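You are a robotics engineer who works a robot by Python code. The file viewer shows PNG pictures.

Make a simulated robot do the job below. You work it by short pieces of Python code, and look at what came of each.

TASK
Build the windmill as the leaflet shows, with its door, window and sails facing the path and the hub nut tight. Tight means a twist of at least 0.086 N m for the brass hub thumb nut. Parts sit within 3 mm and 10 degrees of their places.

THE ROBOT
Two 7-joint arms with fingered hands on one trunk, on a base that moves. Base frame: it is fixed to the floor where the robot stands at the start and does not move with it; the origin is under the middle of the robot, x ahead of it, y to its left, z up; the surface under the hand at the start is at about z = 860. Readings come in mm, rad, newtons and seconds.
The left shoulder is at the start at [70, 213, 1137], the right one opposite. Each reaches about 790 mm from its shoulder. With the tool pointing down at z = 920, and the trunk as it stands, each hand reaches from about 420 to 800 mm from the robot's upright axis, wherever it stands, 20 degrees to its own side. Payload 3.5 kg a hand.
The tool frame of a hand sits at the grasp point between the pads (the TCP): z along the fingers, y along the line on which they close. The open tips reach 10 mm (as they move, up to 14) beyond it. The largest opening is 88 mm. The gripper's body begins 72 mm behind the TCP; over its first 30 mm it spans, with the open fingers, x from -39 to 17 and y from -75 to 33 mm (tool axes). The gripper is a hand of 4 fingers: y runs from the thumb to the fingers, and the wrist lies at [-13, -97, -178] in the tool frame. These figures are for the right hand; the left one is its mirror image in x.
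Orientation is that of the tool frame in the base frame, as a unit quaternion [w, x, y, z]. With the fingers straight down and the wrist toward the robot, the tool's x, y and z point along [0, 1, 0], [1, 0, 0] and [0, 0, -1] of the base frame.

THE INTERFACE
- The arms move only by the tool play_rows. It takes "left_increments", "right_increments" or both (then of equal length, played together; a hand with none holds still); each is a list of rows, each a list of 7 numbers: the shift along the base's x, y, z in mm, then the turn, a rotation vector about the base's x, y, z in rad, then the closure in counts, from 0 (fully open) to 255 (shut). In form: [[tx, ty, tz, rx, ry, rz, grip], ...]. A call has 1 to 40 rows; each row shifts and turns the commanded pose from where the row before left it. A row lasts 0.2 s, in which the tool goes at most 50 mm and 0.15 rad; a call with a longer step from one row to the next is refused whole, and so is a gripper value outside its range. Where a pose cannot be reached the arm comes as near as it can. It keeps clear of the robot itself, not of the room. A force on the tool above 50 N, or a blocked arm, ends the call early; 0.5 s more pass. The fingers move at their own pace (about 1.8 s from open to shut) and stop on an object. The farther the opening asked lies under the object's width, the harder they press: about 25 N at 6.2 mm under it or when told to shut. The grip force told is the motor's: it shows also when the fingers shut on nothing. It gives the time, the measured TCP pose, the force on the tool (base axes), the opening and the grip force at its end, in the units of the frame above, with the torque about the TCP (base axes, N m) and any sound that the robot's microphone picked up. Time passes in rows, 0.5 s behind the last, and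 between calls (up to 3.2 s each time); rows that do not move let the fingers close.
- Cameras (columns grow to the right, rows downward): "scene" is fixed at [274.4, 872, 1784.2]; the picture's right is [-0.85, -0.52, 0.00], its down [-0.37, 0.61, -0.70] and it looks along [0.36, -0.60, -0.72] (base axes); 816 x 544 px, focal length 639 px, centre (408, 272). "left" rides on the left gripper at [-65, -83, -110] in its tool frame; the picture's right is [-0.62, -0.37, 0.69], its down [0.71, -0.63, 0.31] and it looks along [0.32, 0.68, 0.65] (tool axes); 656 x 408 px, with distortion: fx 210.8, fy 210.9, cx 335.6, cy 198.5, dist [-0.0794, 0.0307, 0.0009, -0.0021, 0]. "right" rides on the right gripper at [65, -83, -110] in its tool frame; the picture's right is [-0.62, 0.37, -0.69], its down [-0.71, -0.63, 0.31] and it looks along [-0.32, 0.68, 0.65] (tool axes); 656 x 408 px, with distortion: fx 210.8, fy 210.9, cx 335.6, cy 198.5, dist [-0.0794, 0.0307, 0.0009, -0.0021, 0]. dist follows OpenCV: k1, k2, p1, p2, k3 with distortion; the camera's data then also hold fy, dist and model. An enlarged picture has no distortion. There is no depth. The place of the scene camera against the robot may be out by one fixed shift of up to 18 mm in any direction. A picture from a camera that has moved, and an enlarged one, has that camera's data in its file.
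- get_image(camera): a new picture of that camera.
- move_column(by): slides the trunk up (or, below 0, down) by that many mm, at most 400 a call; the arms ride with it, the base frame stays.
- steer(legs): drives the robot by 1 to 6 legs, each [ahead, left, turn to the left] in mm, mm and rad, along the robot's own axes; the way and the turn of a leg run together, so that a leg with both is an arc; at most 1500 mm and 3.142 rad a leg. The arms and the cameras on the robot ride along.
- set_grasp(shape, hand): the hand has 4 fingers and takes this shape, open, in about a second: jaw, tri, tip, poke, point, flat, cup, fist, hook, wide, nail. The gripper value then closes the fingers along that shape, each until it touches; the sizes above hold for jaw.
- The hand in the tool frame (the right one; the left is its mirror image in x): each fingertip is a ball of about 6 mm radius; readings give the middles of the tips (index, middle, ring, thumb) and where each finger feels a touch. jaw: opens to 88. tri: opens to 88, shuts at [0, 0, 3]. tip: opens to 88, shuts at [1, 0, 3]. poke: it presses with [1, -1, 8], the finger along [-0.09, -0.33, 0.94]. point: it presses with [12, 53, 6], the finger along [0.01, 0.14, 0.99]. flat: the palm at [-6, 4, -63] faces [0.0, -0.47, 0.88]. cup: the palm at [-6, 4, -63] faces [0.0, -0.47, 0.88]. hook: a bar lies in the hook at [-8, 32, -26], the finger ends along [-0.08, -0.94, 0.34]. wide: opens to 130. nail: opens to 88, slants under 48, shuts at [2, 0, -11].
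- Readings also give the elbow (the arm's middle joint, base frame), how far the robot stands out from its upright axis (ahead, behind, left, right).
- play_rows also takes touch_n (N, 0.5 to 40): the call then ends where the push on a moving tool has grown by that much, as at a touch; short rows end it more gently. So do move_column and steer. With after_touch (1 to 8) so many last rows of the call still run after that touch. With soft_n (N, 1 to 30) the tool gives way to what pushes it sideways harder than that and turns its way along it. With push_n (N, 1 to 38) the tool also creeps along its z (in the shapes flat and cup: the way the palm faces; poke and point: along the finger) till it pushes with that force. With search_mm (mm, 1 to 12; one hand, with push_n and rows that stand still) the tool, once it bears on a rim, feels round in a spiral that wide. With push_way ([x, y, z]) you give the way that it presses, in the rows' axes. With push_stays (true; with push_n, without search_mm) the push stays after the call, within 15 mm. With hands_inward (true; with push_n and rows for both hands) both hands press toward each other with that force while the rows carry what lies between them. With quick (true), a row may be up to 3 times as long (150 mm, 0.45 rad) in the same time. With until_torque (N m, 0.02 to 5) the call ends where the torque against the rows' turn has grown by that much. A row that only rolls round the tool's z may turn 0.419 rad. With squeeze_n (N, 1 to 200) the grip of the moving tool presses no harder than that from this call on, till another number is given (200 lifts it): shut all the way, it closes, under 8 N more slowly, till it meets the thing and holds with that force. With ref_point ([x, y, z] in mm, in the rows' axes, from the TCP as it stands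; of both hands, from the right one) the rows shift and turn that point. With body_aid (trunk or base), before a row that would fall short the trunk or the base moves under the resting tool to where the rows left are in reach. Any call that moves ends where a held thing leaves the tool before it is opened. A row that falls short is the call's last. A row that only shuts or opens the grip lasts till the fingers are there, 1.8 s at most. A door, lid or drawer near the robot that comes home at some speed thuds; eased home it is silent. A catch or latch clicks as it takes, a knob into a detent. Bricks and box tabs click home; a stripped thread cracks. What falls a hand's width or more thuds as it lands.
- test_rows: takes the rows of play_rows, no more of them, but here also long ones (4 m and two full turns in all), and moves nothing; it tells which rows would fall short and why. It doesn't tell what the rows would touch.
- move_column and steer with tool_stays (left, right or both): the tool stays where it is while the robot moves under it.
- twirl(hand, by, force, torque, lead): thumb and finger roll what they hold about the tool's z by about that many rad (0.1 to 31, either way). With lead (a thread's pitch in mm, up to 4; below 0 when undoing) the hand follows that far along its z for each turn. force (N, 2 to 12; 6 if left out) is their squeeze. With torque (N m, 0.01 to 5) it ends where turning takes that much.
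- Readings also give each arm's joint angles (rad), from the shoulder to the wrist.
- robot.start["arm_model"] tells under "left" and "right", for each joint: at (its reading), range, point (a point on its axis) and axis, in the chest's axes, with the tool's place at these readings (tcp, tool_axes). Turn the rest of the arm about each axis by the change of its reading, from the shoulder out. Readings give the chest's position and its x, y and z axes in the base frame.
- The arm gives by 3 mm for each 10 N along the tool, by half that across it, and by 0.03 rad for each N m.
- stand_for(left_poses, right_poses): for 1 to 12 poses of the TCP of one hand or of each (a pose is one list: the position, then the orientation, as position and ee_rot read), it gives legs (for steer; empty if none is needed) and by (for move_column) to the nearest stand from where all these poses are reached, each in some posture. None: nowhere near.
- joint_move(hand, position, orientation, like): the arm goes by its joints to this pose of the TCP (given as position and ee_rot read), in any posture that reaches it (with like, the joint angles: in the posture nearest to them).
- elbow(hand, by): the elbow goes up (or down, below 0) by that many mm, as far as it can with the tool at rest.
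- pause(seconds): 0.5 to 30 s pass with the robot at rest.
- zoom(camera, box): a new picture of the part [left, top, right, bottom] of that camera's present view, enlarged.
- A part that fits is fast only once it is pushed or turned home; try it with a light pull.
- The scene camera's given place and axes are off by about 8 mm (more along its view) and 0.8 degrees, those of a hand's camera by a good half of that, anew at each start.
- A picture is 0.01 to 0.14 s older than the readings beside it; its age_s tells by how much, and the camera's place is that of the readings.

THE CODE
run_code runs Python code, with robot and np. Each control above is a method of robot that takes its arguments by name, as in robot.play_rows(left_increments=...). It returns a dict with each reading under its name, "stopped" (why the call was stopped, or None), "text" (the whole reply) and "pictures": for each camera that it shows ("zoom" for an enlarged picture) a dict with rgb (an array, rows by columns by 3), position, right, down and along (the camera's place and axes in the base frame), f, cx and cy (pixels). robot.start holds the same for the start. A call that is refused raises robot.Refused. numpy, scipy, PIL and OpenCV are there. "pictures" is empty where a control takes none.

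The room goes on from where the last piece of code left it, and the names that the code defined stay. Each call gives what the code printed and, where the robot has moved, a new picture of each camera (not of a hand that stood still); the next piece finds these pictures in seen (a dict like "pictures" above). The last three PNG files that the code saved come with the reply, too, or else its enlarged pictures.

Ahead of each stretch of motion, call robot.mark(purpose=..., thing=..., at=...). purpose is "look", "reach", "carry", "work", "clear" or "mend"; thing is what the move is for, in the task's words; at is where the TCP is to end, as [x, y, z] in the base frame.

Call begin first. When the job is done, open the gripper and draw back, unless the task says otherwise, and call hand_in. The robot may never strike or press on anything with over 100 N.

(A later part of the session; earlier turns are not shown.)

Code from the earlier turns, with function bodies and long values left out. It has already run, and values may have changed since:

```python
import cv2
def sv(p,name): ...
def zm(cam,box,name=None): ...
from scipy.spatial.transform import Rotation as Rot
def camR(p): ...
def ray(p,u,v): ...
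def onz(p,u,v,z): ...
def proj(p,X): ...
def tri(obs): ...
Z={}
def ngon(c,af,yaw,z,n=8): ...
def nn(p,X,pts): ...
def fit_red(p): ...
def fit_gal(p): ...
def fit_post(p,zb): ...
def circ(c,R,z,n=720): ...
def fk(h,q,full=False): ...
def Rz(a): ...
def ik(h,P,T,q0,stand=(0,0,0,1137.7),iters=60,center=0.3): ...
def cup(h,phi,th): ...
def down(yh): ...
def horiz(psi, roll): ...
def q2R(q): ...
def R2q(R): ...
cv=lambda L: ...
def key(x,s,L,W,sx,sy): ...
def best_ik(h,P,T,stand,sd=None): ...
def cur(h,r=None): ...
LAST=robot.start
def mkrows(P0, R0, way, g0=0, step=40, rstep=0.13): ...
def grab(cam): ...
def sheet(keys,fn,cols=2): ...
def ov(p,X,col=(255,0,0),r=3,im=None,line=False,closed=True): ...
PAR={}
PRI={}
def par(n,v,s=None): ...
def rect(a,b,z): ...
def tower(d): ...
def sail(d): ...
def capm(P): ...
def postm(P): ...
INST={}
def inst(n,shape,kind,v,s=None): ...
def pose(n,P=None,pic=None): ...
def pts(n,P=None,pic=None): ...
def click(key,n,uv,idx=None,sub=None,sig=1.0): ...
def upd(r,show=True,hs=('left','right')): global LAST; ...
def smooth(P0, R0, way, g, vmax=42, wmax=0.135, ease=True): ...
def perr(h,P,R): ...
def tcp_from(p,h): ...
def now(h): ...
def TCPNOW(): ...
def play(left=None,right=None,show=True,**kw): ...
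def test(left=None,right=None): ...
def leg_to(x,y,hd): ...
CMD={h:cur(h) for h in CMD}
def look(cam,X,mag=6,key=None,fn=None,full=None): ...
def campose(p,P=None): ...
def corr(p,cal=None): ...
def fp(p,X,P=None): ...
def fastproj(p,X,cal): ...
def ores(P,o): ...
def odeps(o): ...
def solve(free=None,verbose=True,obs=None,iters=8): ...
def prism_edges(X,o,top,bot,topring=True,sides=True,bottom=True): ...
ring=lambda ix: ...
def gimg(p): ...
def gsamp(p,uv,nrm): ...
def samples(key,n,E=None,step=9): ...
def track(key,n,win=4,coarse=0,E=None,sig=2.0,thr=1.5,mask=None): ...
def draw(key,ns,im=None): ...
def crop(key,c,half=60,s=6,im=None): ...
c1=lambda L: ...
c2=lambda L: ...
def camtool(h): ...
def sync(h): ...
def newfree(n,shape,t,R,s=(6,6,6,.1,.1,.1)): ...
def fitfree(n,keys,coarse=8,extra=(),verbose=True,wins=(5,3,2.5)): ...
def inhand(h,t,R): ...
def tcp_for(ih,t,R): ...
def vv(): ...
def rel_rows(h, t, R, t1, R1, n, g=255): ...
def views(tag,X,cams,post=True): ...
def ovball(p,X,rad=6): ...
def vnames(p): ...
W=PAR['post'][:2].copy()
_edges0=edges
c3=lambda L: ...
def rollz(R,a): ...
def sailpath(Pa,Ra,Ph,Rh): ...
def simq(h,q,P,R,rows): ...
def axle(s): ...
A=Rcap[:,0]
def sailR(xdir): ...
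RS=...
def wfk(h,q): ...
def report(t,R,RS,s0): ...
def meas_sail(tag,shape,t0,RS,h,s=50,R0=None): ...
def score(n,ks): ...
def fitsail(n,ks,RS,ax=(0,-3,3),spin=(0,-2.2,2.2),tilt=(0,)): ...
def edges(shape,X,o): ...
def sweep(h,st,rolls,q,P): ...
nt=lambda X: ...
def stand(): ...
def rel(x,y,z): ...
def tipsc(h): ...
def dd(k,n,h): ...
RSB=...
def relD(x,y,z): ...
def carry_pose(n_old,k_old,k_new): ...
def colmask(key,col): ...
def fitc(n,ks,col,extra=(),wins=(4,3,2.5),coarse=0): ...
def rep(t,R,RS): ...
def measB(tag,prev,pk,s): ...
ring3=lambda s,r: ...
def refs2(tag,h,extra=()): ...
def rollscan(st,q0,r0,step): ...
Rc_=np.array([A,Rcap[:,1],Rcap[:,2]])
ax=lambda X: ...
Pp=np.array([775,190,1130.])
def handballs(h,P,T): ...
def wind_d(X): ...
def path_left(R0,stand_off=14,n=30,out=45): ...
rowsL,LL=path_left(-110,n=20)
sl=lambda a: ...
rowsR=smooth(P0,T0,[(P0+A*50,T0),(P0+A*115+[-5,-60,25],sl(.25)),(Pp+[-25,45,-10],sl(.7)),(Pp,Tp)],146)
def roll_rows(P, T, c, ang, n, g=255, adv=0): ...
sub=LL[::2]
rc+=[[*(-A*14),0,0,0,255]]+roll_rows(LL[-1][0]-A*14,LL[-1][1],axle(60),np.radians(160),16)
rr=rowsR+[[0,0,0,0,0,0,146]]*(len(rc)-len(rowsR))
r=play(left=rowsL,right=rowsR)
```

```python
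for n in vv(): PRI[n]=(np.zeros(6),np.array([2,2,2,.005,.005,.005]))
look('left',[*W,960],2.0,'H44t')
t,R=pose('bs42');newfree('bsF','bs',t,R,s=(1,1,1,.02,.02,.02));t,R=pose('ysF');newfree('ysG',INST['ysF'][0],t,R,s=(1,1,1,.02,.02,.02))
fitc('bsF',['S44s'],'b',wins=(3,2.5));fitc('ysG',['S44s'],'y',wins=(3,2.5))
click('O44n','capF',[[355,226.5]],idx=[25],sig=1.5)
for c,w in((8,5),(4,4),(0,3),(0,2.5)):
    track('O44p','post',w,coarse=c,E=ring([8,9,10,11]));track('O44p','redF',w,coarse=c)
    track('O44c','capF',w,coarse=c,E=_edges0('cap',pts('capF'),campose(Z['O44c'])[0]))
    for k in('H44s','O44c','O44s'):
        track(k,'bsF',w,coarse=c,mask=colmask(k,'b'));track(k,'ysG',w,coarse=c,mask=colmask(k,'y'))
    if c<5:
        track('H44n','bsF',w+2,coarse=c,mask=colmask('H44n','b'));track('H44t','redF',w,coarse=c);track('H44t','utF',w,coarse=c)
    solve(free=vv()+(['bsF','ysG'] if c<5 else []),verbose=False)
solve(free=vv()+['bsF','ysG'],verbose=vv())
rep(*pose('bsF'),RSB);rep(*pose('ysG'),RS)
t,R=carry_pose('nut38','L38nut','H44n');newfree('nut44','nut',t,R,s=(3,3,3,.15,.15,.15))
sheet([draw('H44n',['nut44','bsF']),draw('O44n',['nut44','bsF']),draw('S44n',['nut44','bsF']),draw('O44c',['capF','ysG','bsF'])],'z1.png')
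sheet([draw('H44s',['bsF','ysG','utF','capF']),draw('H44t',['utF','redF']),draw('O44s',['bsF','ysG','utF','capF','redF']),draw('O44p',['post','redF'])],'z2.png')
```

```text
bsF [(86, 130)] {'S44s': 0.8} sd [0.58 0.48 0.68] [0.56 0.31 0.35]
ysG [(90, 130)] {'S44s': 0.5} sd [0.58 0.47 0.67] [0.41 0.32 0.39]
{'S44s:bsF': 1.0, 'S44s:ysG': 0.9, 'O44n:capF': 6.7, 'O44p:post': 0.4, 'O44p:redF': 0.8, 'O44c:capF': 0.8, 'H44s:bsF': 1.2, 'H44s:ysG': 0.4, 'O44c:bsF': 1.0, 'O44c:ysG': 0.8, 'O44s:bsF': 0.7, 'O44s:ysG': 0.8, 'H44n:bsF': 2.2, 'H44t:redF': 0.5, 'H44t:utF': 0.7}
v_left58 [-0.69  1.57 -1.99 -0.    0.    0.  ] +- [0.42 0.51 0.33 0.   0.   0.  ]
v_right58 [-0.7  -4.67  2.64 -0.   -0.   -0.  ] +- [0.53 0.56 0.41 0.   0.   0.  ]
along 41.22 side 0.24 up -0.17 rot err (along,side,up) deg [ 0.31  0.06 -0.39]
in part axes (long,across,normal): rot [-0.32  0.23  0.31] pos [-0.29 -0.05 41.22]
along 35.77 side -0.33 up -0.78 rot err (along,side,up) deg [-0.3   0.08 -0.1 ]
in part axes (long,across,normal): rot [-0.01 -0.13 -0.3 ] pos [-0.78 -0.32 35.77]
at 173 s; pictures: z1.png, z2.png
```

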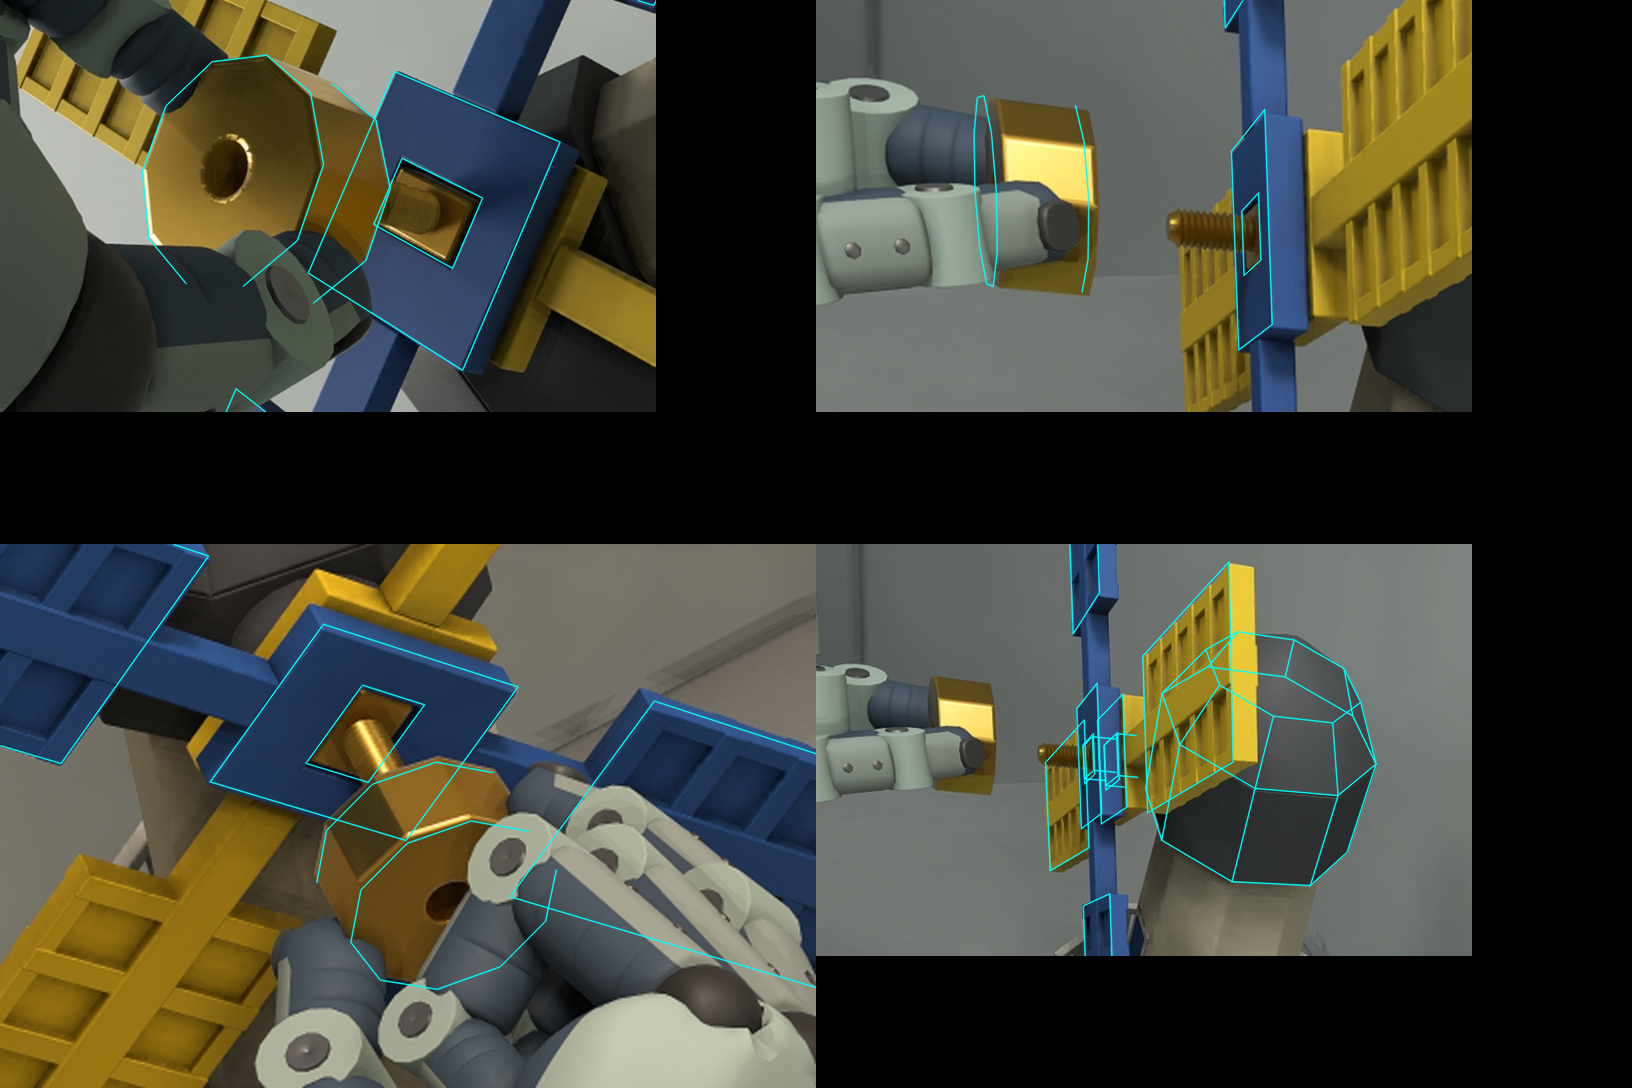

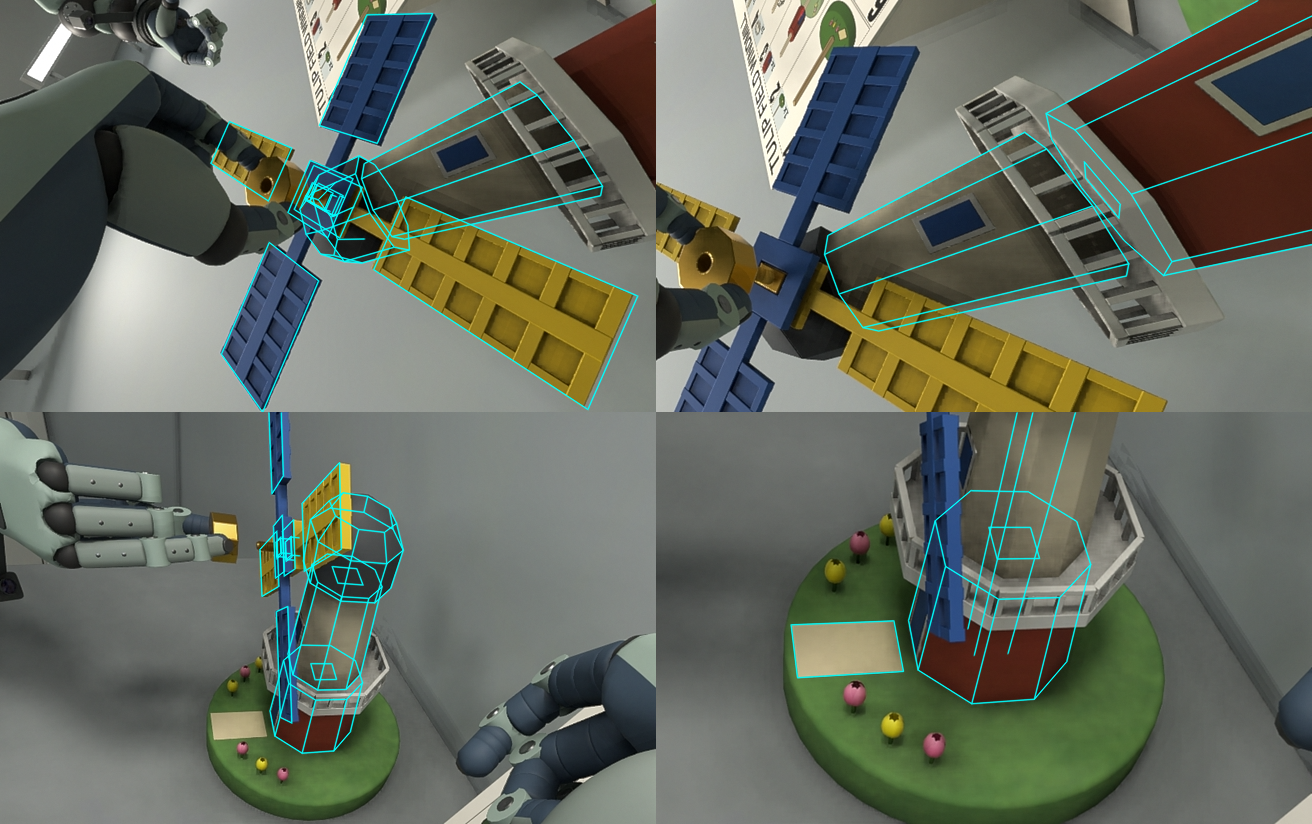

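```python
print(np.round(ax(pts('capF'))[20:],1).tolist())
for c,w in((12,5),(0,4),(0,3)):
    for k in('H44n','O44n','S44n'): print(track(k,'nut44',w,coarse=c),end=' ')
    solve(free=['nut44'],verbose=False)
solve(free=['nut44'])
t,R=pose('nut44');print(ax(pts('nut44')[[30,31]]),Rc_@R[:,2])
def ovs(k,n,sc=2):
    z=Z[k];im=cv2.resize(np.array(z['rgb'],np.uint8),None,fx=sc,fy=sc,interpolation=cv2.INTER_CUBIC)
    def pl(X,col,cl=True):
        q=(fp(z,np.array(X))+.5)*sc-.5;cv2.polylines(im,[np.round(q*16).astype(np.int32)],cl,col,1,cv2.LINE_AA,4)
    pl(ring3(60.3,2.0),(255,0,0));pl(ring3(47.1,3),(0,255,0));pl(ring3(59.3,3),(0,255,0))
    X=pts(n);q=(fp(z,X)+.5)*sc-.5
    for a,b in edges('nut',X,campose(z)[0]): cv2.line(im,tuple(map(int,np.round(q[a]*16))),tuple(map(int,np.round(q[b]*16))),(0,255,255),1,cv2.LINE_AA,4)
    t,R=pose(n);pl([X[30]+3.2*(np.cos(a)*R[:,0]+np.sin(a)*R[:,1]) for a in np.linspace(0,6.28,24)],(255,0,255))
    return im
from PIL import Image
for k,f in(('H44n','z1.png'),('O44n','z2.png'),('S44n','z3.png')): Image.fromarray(ovs(k,'nut44')).save(f)
```

```text
[[-19.3, -8.0, 29.7], [-8.0, -19.3, 29.7], [8.0, -19.3, 29.7], [19.3, -8.0, 29.7], [-0.0, -0.0, 39.8], [60.3, -0.0, -0.0], [36.1, 1.8, 9.2], [36.1, -9.2, -1.8], [36.1, -1.8, -9.2], [36.1, 9.2, 1.8], [41.2, 1.8, 9.2], [41.2, -9.2, -1.8], [41.2, -1.8, -9.2], [41.2, 9.2, 1.8], [41.2, 1.5, 7.4], [41.2, -7.4, -1.5], [41.2, -1.5, -7.4], [41.2, 7.4, 1.5], [47.1, 1.5, 7.4], [47.1, -7.4, -1.5], [47.1, -1.5, -7.4], [47.1, 7.4, 1.5]]
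(70, 90) (47, 58) (56, 80) (67, 88) (37, 57) (52, 82) (66, 88) (35, 58) (50, 82) {'H44n:nut44': 1.1, 'O44n:nut44': 2.3, 'S44n:nut44': 1.4}
nut44 [ 869.36  399.5  1064.89   -0.78   -1.33    0.08] +- [0.04 0.07 0.06 0.01 0.01 0.01]
[[85.31 -0.27  2.94]
 [72.68 -0.64  2.52]] [1.   0.03 0.03]
at 173 s; pictures: z1.png, z2.png, z3.png
```

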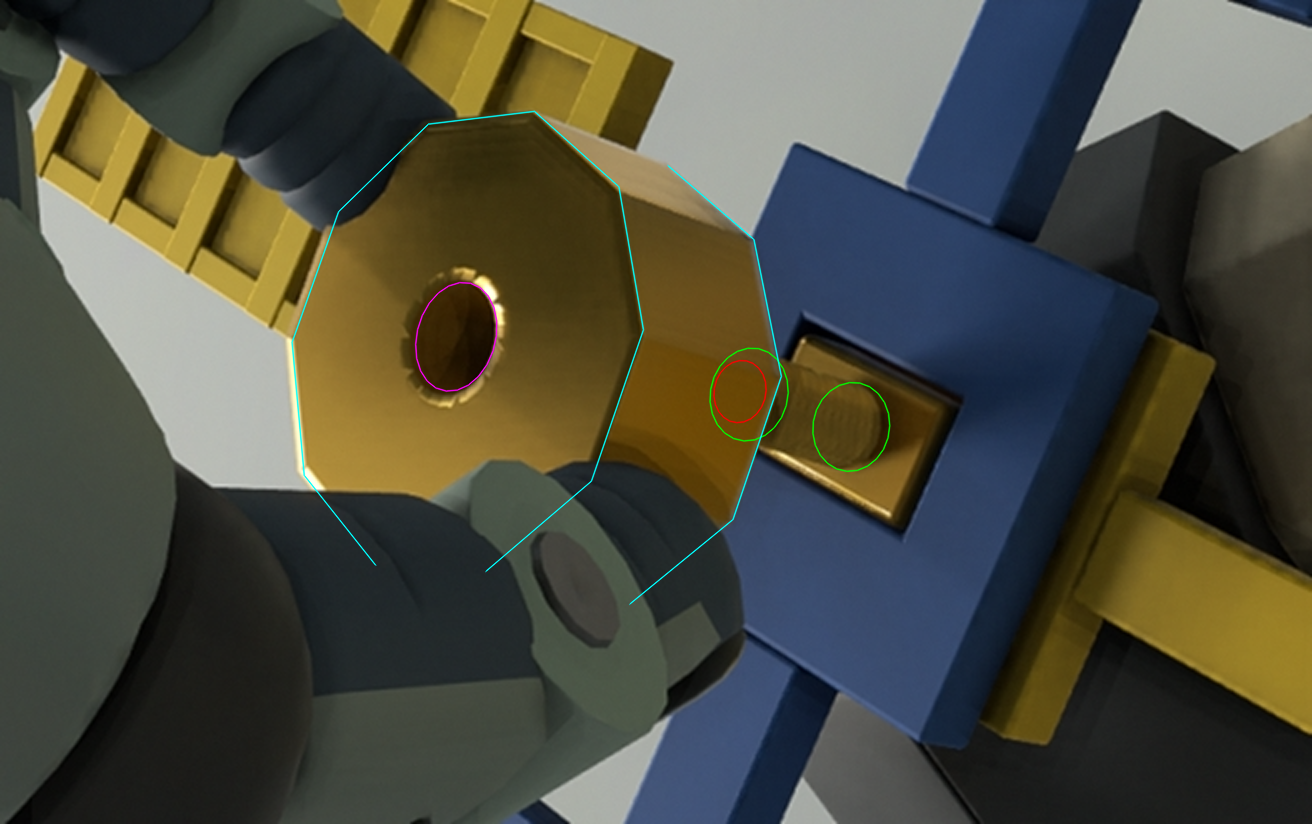

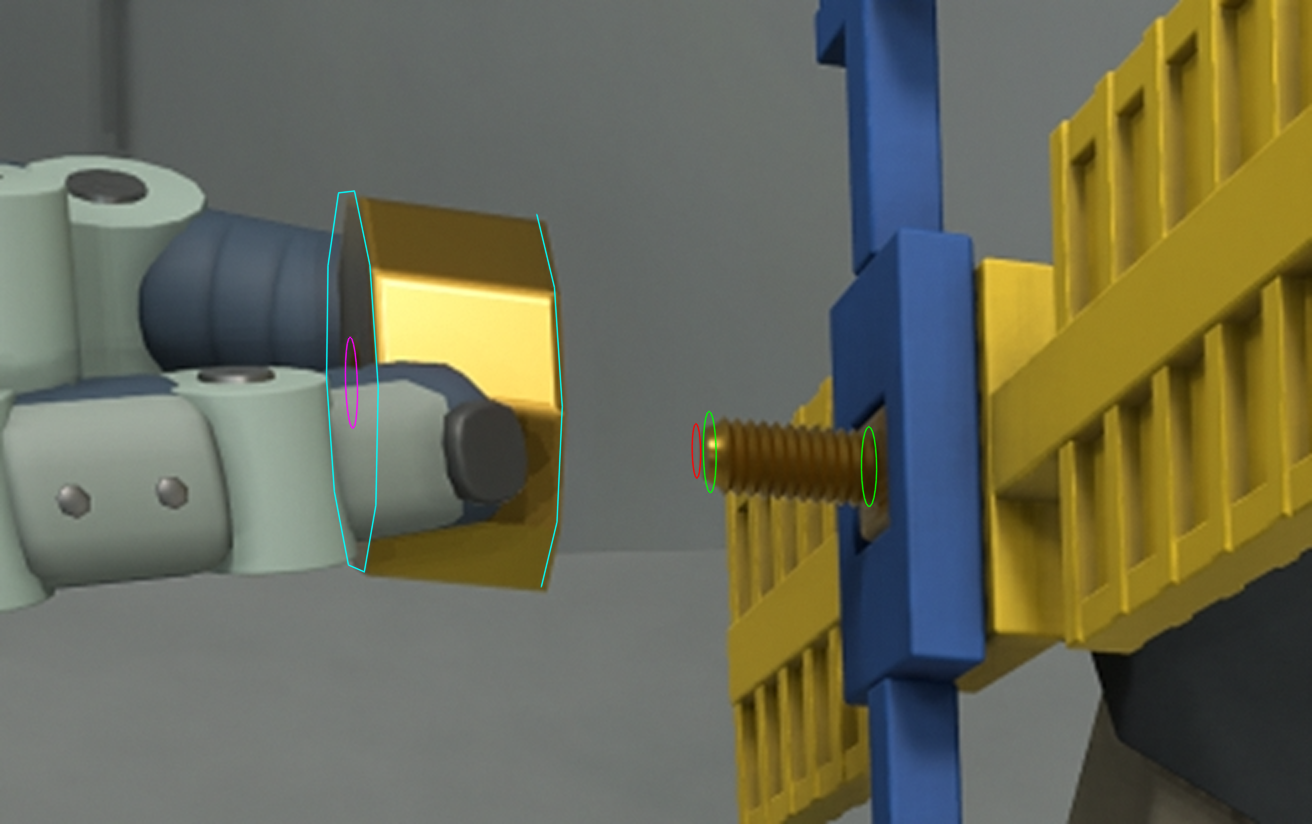

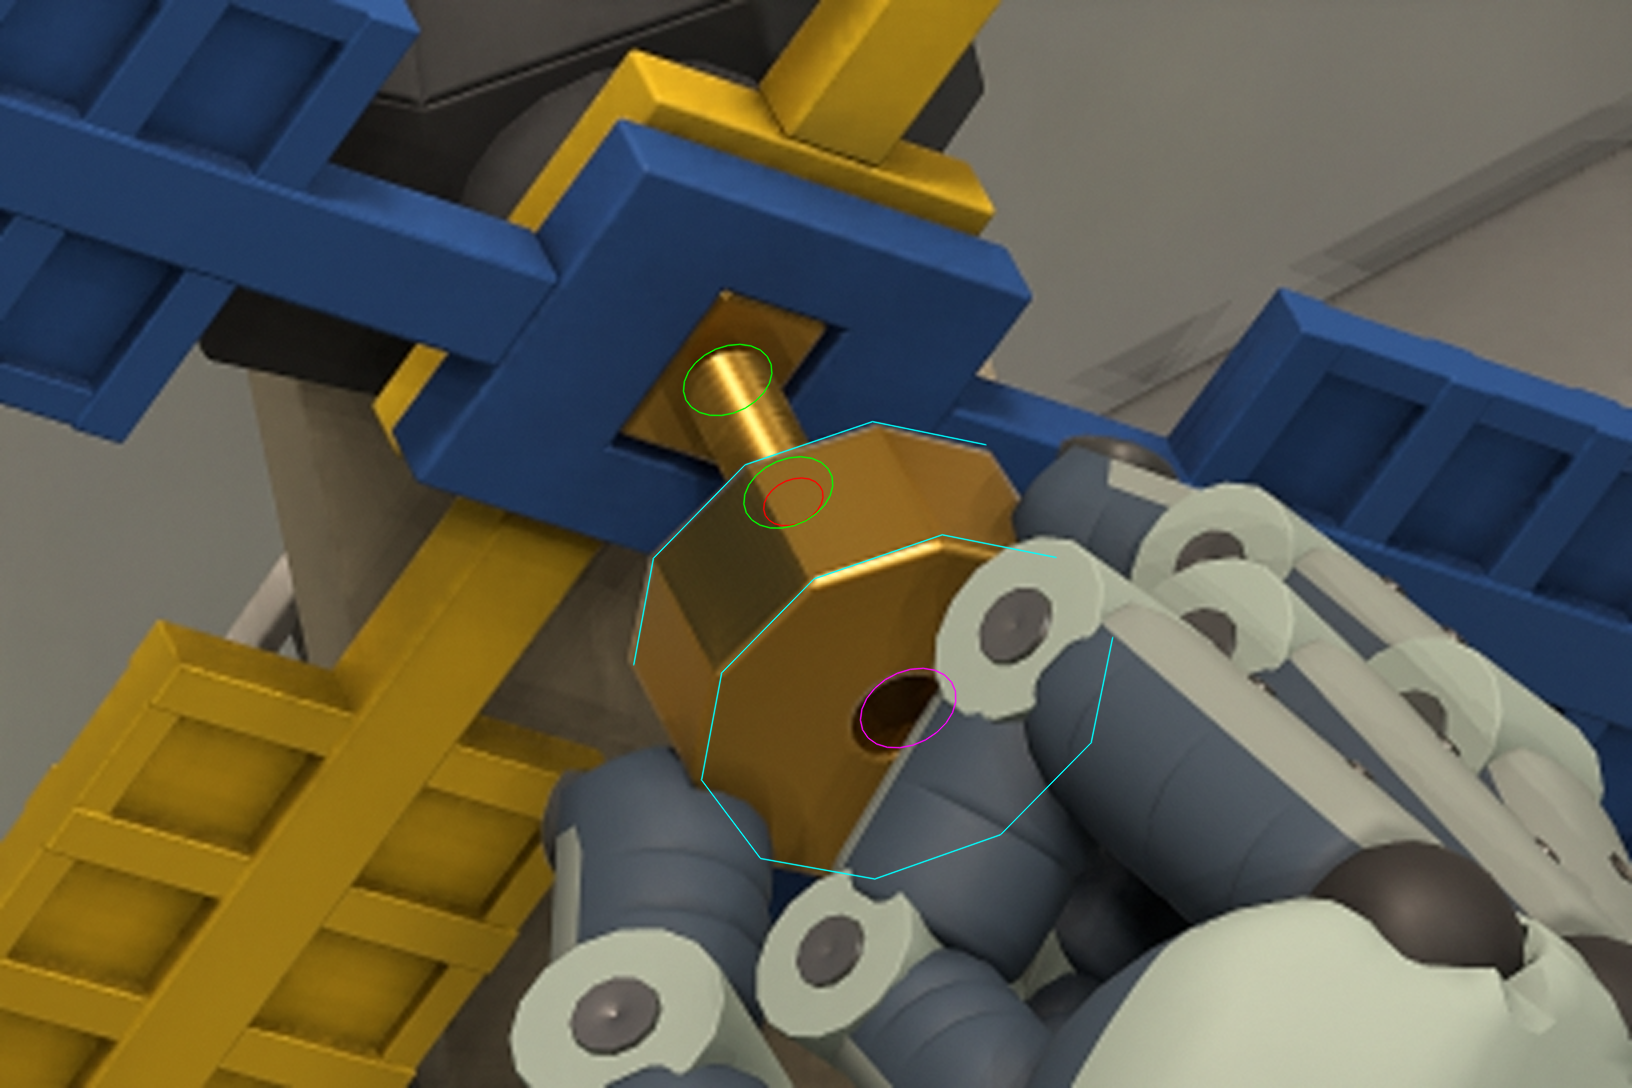

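```python
d=Rc_.T@np.array([-10.2,0.8,-2.5])
rows=[[*map(float,d*f),0,0,0,255] for f in(.45,.35,.2)]+[[*map(float,-A*0.8),0,0,0,255] for i in range(8)]
P_end=CMD['left'][0]+np.sum([r[:3] for r in rows],0);CM0=CMD['left'];p0=cur('left')[0]
robot.mark(purpose='carry',thing='brass hub thumb nut',at=list(map(float,P_end)))
r=play(left=rows,touch_n=1.5)
print('moved',Rc_@(cur('left')[0]-p0),'F',Rc_@np.array(r['left_contact_force']))
def nutview(tag,s):
    look('left',axle(s+4),6,'H%sn'%tag);look('right',axle(s),10,'O%sn'%tag);look('scene',axle(s),12,'S%sn'%tag)
    sheet([Z['H%sn'%tag]['rgb'],Z['O%sn'%tag]['rgb'],Z['S%sn'%tag]['rgb']],'z1.png')
nutview('45',62)
```

```text
t 175.1 stopped: None
left [ 871.   398.9 1063.5] F [0.2, -0.5, -0.7] T [0.0, -0.01, 0.02] w 19.9 g 7.9 q [ 0.84  0.67  1.9   1.79 -0.32  0.05  2.82]
  err left [ 0.13 -1.53 -0.37] [-0.24  0.18 -0.24]
  touch [[-0.2, 12.3, 2.8], None, None, [0.9, -14.0, 1.1]]
moved [-15.07   1.49  -2.44] F [-0.42  0.33 -0.7 ]
at 175 s; pictures: scene, left, z1.png
```

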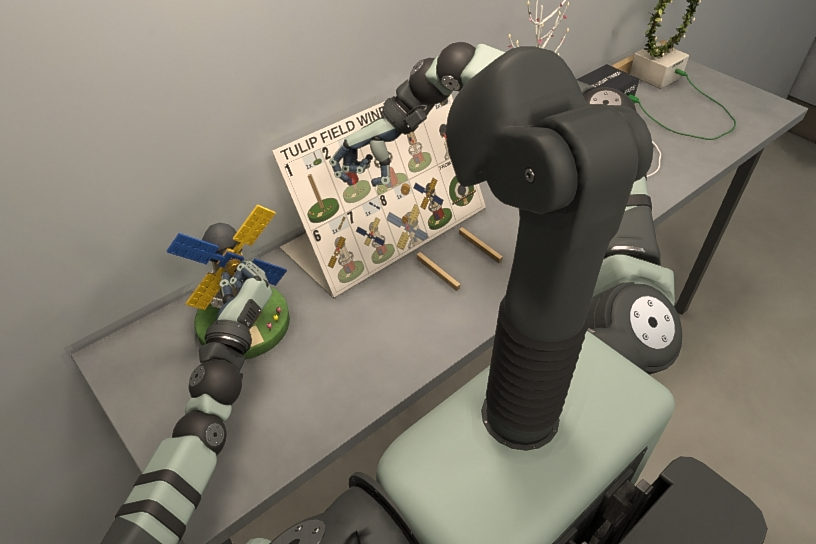

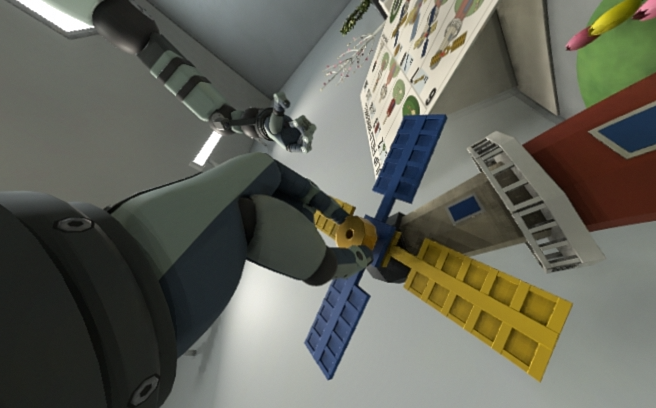

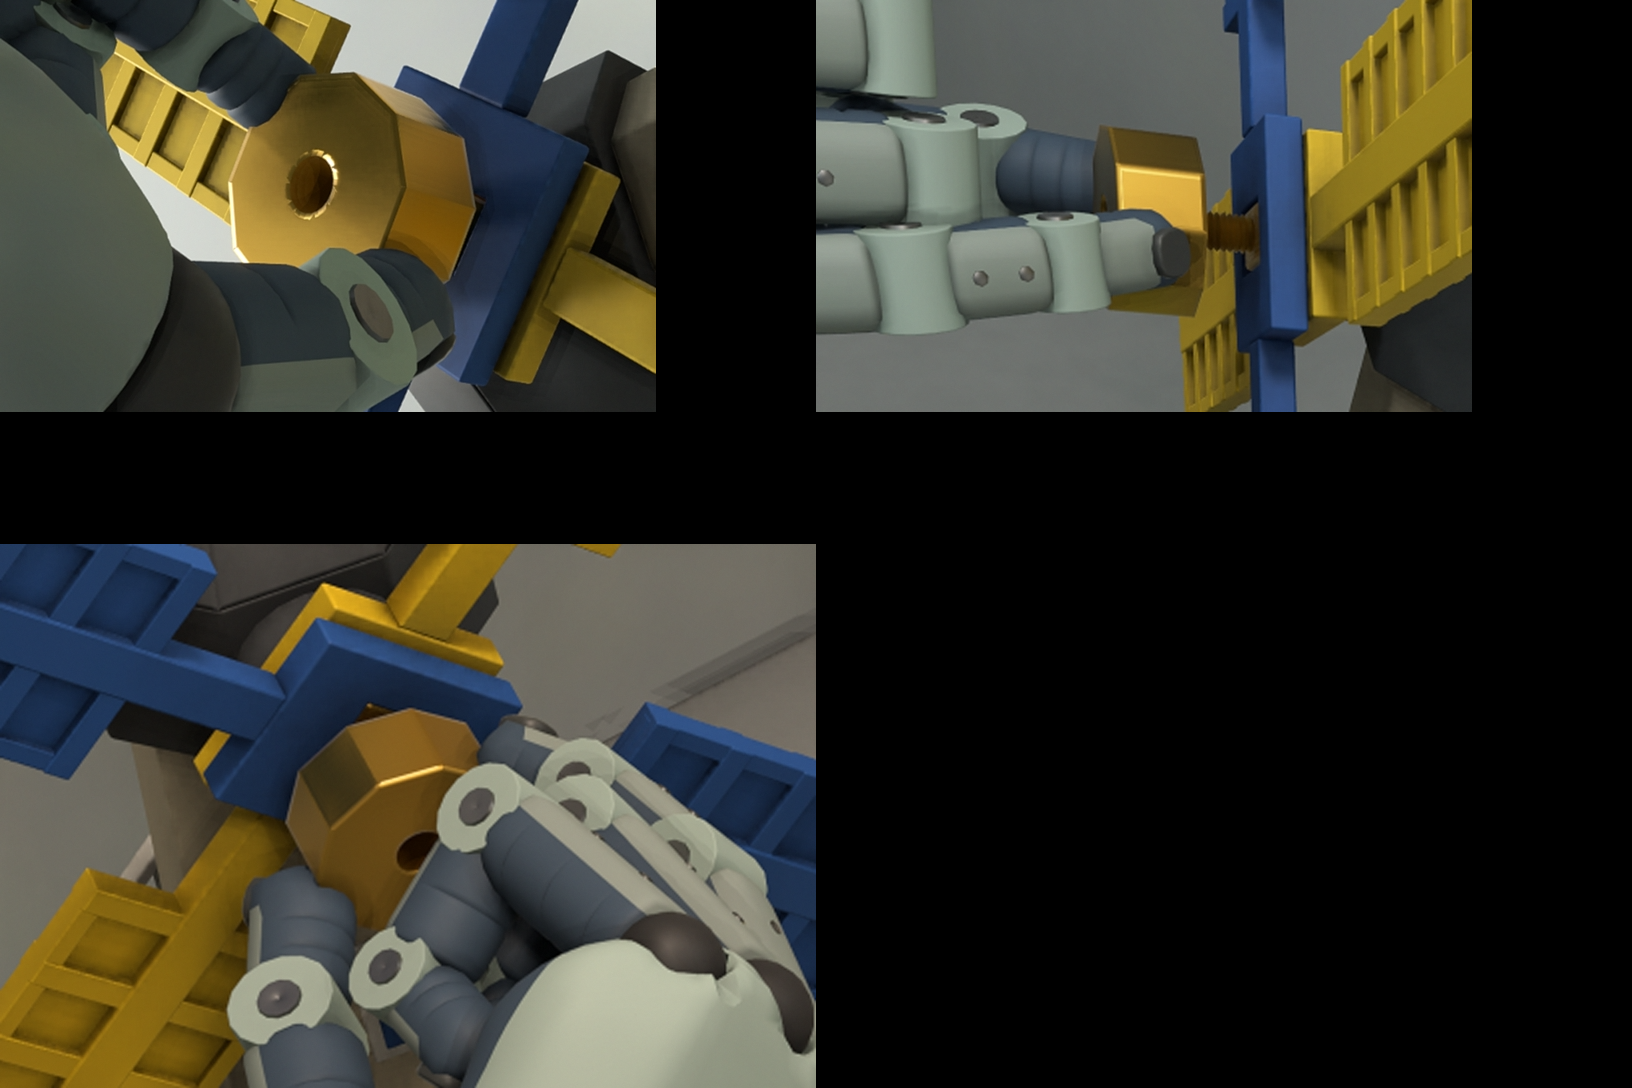

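```python
rows=[[*map(float,-A*0.8),0,0,0,255] for i in range(11)]
CM1=CMD['left'];p0=cur('left')[0]
robot.mark(purpose='carry',thing='brass hub thumb nut',at=list(map(float,CM1[0]-A*8.8)))
r=play(left=rows,touch_n=1.5)
print('moved',Rc_@(cur('left')[0]-p0),'F',Rc_@np.array(r['left_contact_force']))
nutview('46',62)
```

```text
t 177.6 stopped: stopped in row 10 (left hand): the force on the tool changed by as much as was asked; the commanded pose now lies on the row's line, as far along as the tool got
left [ 876.8  395.  1062. ] F [-1.1, -0.1, 0.2] T [0.01, -0.05, 0.0] w 19.9 g 8.0 q [ 0.85  0.65  1.9   1.76 -0.31  0.04  2.82]
  touch [[-1.1, 12.0, 2.3], None, None, [0.0, -13.3, 2.5]]
["stopped in row 10 (left hand): the force on the tool changed by as much as was asked; the commanded pose now lies on the row's line, as far along as the tool got"]
moved [-6.96  0.55 -1.52] F [0.91 0.63 0.2 ]
at 178 s; pictures: scene, left, z1.png
```

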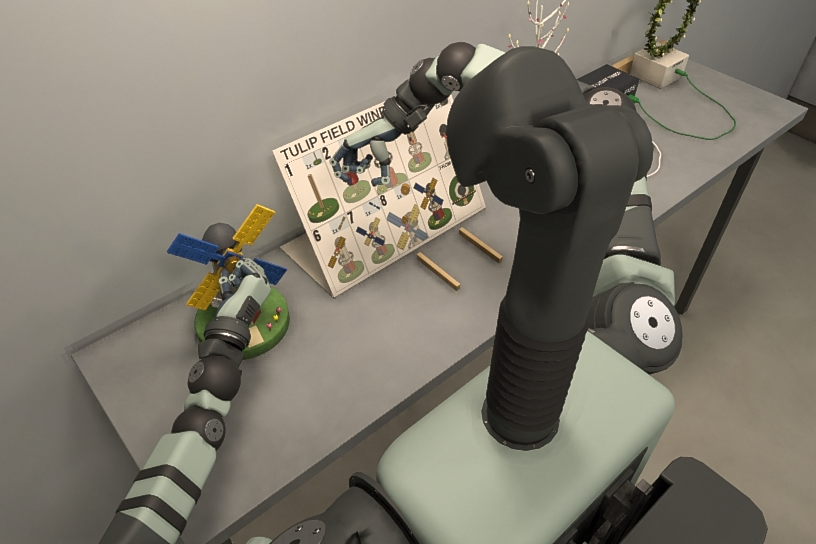

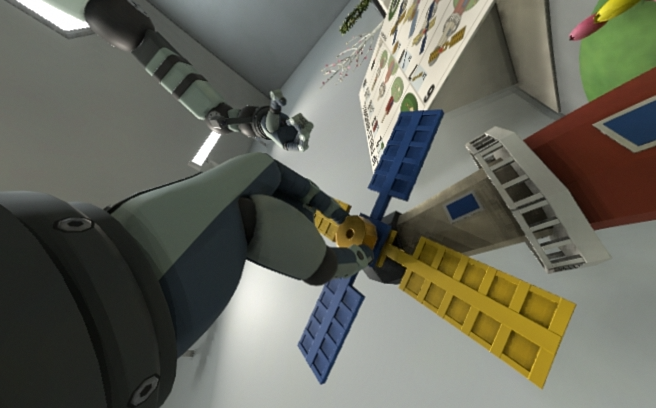

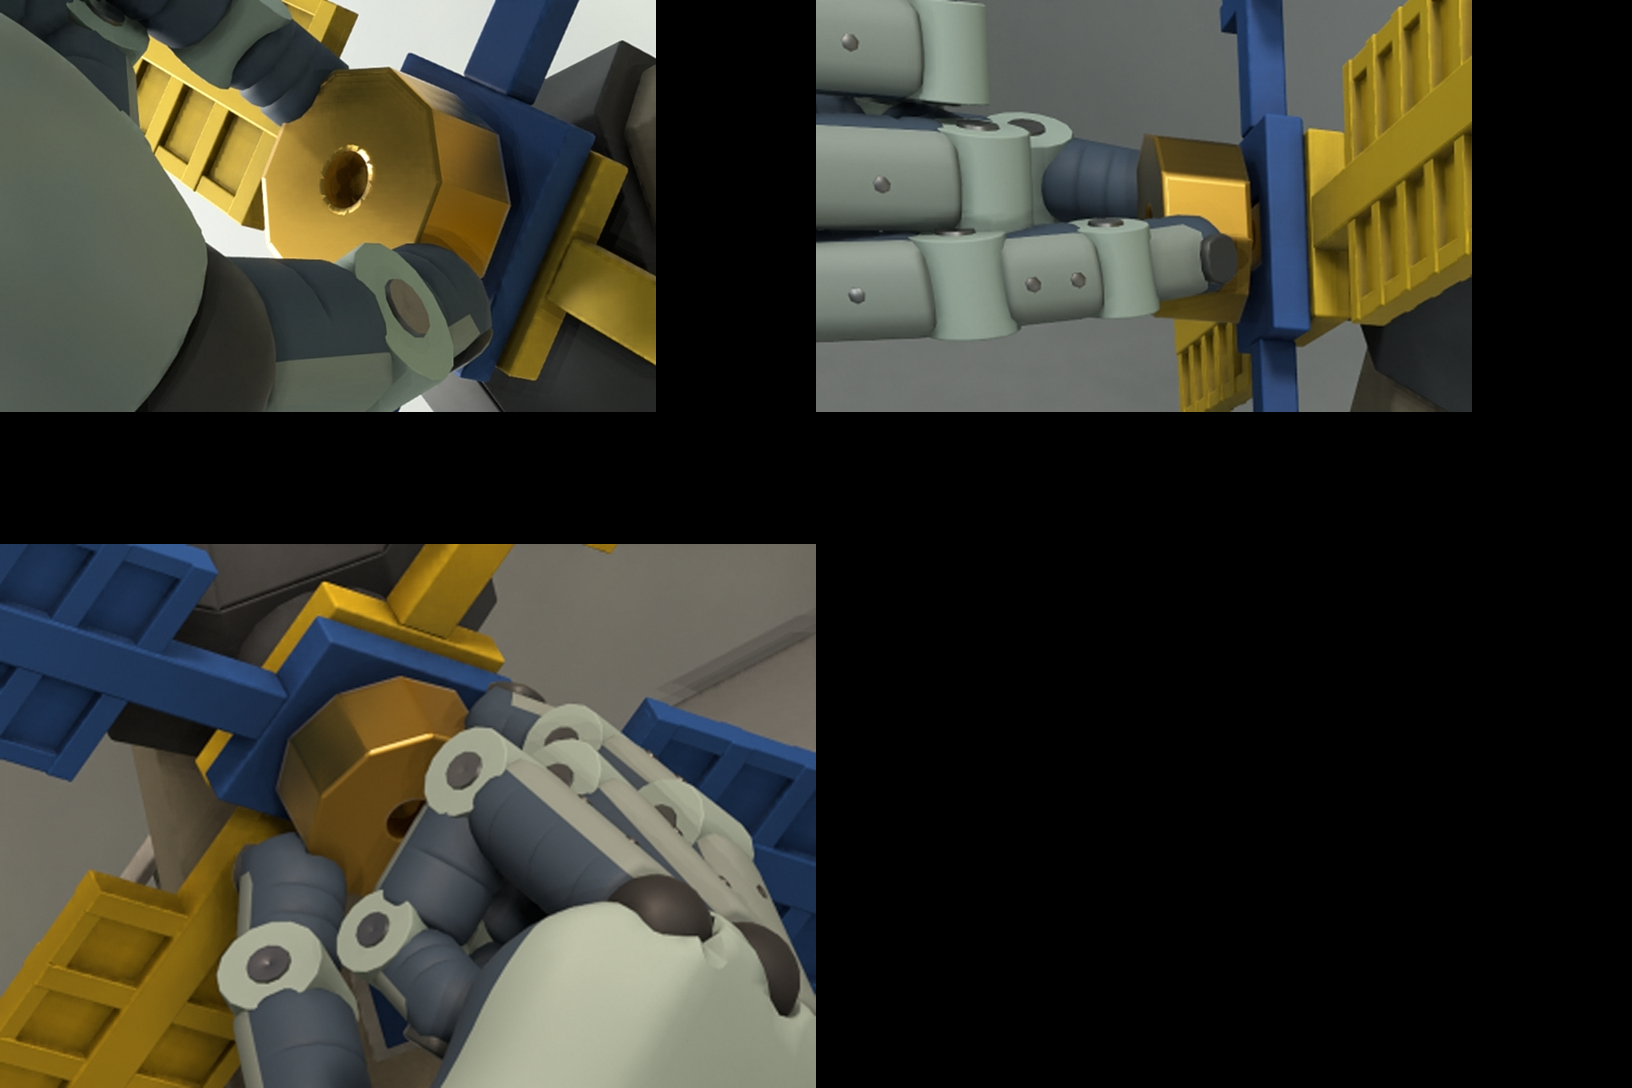

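```python
def fitnut(tag,prevn,prevk,init=None):
    look('left',axle(42),1.6,'H%ss'%tag);look('right',axle(30),6,'O%sc'%tag);look('right',[*W,900],5,'O%sp'%tag)
    campose(Z['H%ss'%tag]);campose(Z['O%sc'%tag])
    for n in vv(): PRI[n]=(np.zeros(6),np.array([2.5,2.5,2.5,.005,.005,.005]))
    for c,w in((10,5),(4,4),(0,3),(0,2.5)):
        k='O%sp'%tag;track(k,'post',w,coarse=c,E=ring([8,9,10,11]));track(k,'redF',w,coarse=c)
        k='O%sc'%tag;track(k,'capF',w,coarse=c,E=_edges0('cap',pts('capF'),campose(Z[k])[0]))
        for k in('H%ss'%tag,'O%sc'%tag):
            track(k,'bsF',w,coarse=c,mask=colmask(k,'b'));track(k,'ysG',w,coarse=c,mask=colmask(k,'y'))
        solve(free=vv(),verbose=False)
    solve(free=vv())
    n='nut'+tag;t,R=carry_pose(prevn,prevk,'H%sn'%tag) if init is None else init;newfree(n,'nut',t,R,s=(3,3,3,.05,.05,.05))
    for c,w in((10,5),(0,4),(0,3)):
        for k in('H%sn'%tag,'O%sn'%tag,'S%sn'%tag): track(k,n,w,coarse=c)
        solve(free=[n],verbose=False)
    solve(free=[n]);t,R=pose(n);print('front/back centre',ax(pts(n)[[30,31]]),'axis',Rc_@R[:,2])
    sheet([draw(k%tag,[n,'bsF']) for k in('H%sn','O%sn','S%sn')]+[draw('H%ss'%tag,['bsF','ysG'])],'z1.png');return t,R
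def in_tool(h,key,X):
    z=Z[key];oc,Rcm=campose(z);P_=dict(PAR);P_[vnames(z)[1]]=np.zeros(6)
    if len(vnames(z))>2: P_[vnames(z)[2]]=np.zeros(3)
    o0,R0c=campose(z,P_);Xr=o0+(np.array(X)-oc)@Rcm@R0c.T;P,T=cur(h);return (Xr-P)@T
t,R=fitnut('46','nut44','H44n')
print('nut in tool',in_tool('left','H46n',pts('nut46')[[30,31]]),LAST['left_fingertips'])
print('axle in tool',in_tool('left','H46n',np.array([axle(62),axle(47)])))
```

```text
{'O46p:post': 0.6, 'O46p:redF': 0.8, 'O46c:capF': 0.8, 'H46s:bsF': 1.5, 'H46s:ysG': 0.5, 'O46c:bsF': 1.6, 'O46c:ysG': 1.2}
v_left60 [-2.63  2.25 -1.09 -0.    0.   -0.  ] +- [0.62 0.56 0.65 0.   0.   0.  ]
v_right60 [-3.25 -3.76  1.97 -0.    0.    0.  ] +- [0.3  0.47 0.34 0.   0.   0.  ]
{'H46n:nut46': 0.8, 'O46n:nut46': 1.5, 'S46n:nut46': 1.5}
nut46 [ 887.87  387.42 1063.95   -0.76   -1.36    0.05] +- [0.04 0.08 0.07 0.01 0.01 0.01]
front/back centre [[63.25  1.23  1.75]
 [50.62  0.81  1.53]] axis [1.   0.03 0.02]
nut in tool [[-0.41  1.72  1.44]
 [-0.4   1.27 14.07]] [[-0.3, 15.1, 2.9], [7.2, -2.3, -49.2], [21.2, -4.2, -55.4], [-0.1, -19.4, 2.2]]
axle in tool [[-1.64 -0.02  2.7 ]
 [-1.55  0.   17.7 ]]
at 178 s; pictures: z1.png
```

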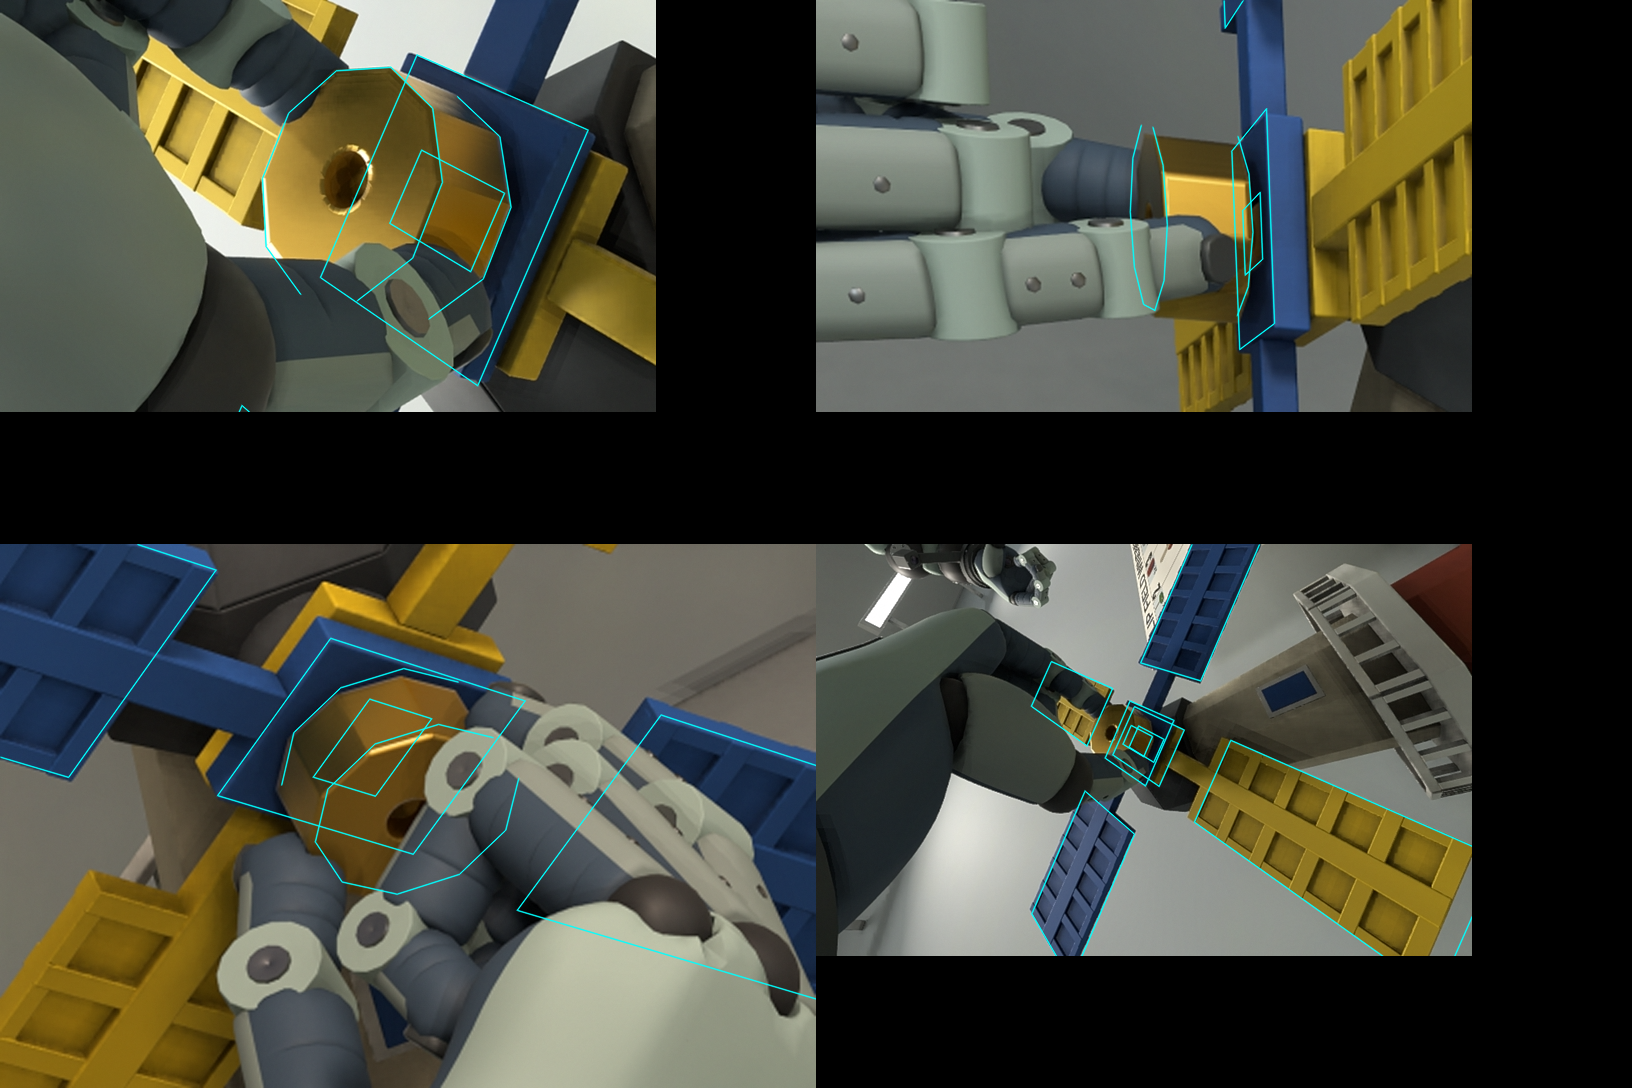

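```python
robot.mark(purpose='work',thing='brass hub thumb nut',at=list(map(float,cur('left')[0]-A*2)))
p0=cur('left')[0]
r=upd(robot.twirl(hand='left',by=6.3,force=6,torque=0.12,lead=1.0));sync('left')
print(r['text'].split('time:')[0]);print([l for l in r['text'].split('\n') if not l.startswith(('right','chest','stands','trunk','robot x'))])
print('moved',Rc_@(cur('left')[0]-p0))
nutview('47',62)
```

```text
t 198.1 stopped: None
left [ 875.9  393.7 1063.5] F [-0.4, 0.3, -0.8] T [0.0, 0.0, 0.03] w 29.8 g 0.0 q [ 0.86  0.65  1.9   1.76 -0.31  0.03  2.83]
right [ 773.6  190.8 1130.6] F [0.4, -0.1, -0.6] T [0.02, 0.01, 0.01] w 36.9 g 0.0 q [ 2.12  0.79  1.06  1.26  0.77 -0.84 -1.16]

['time: 198.1', 'left_position: [875.9, 393.7, 1063.5]', 'left_ee_rot: [0.297, 0.705, -0.06, 0.642]', 'left_contact_force: [-0.4, 0.3, -0.8]', 'left_wrist_torque: [0.0, 0.0, 0.03]', 'left_gripper_width: 29.8', 'left_grip_force: 0.0', 'left_shape: tip', 'left_fingertips: [[-2.1, 19.9, 3.5], [5.8, -1.9, -42.6], [21.3, -5.0, -49.9], [1.6, -23.4, 2.6]]', 'left_joint angles: [0.857, 0.651, 1.901, 1.758, -0.307, 0.031, 2.834]', 'left_elbow: [660.1, 840.3, 1051.1]', 'fingers rolled: 6.248', 'strokes: 10']
moved [0.14 1.58 1.49]
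at 198 s; pictures: scene, left, z1.png
```

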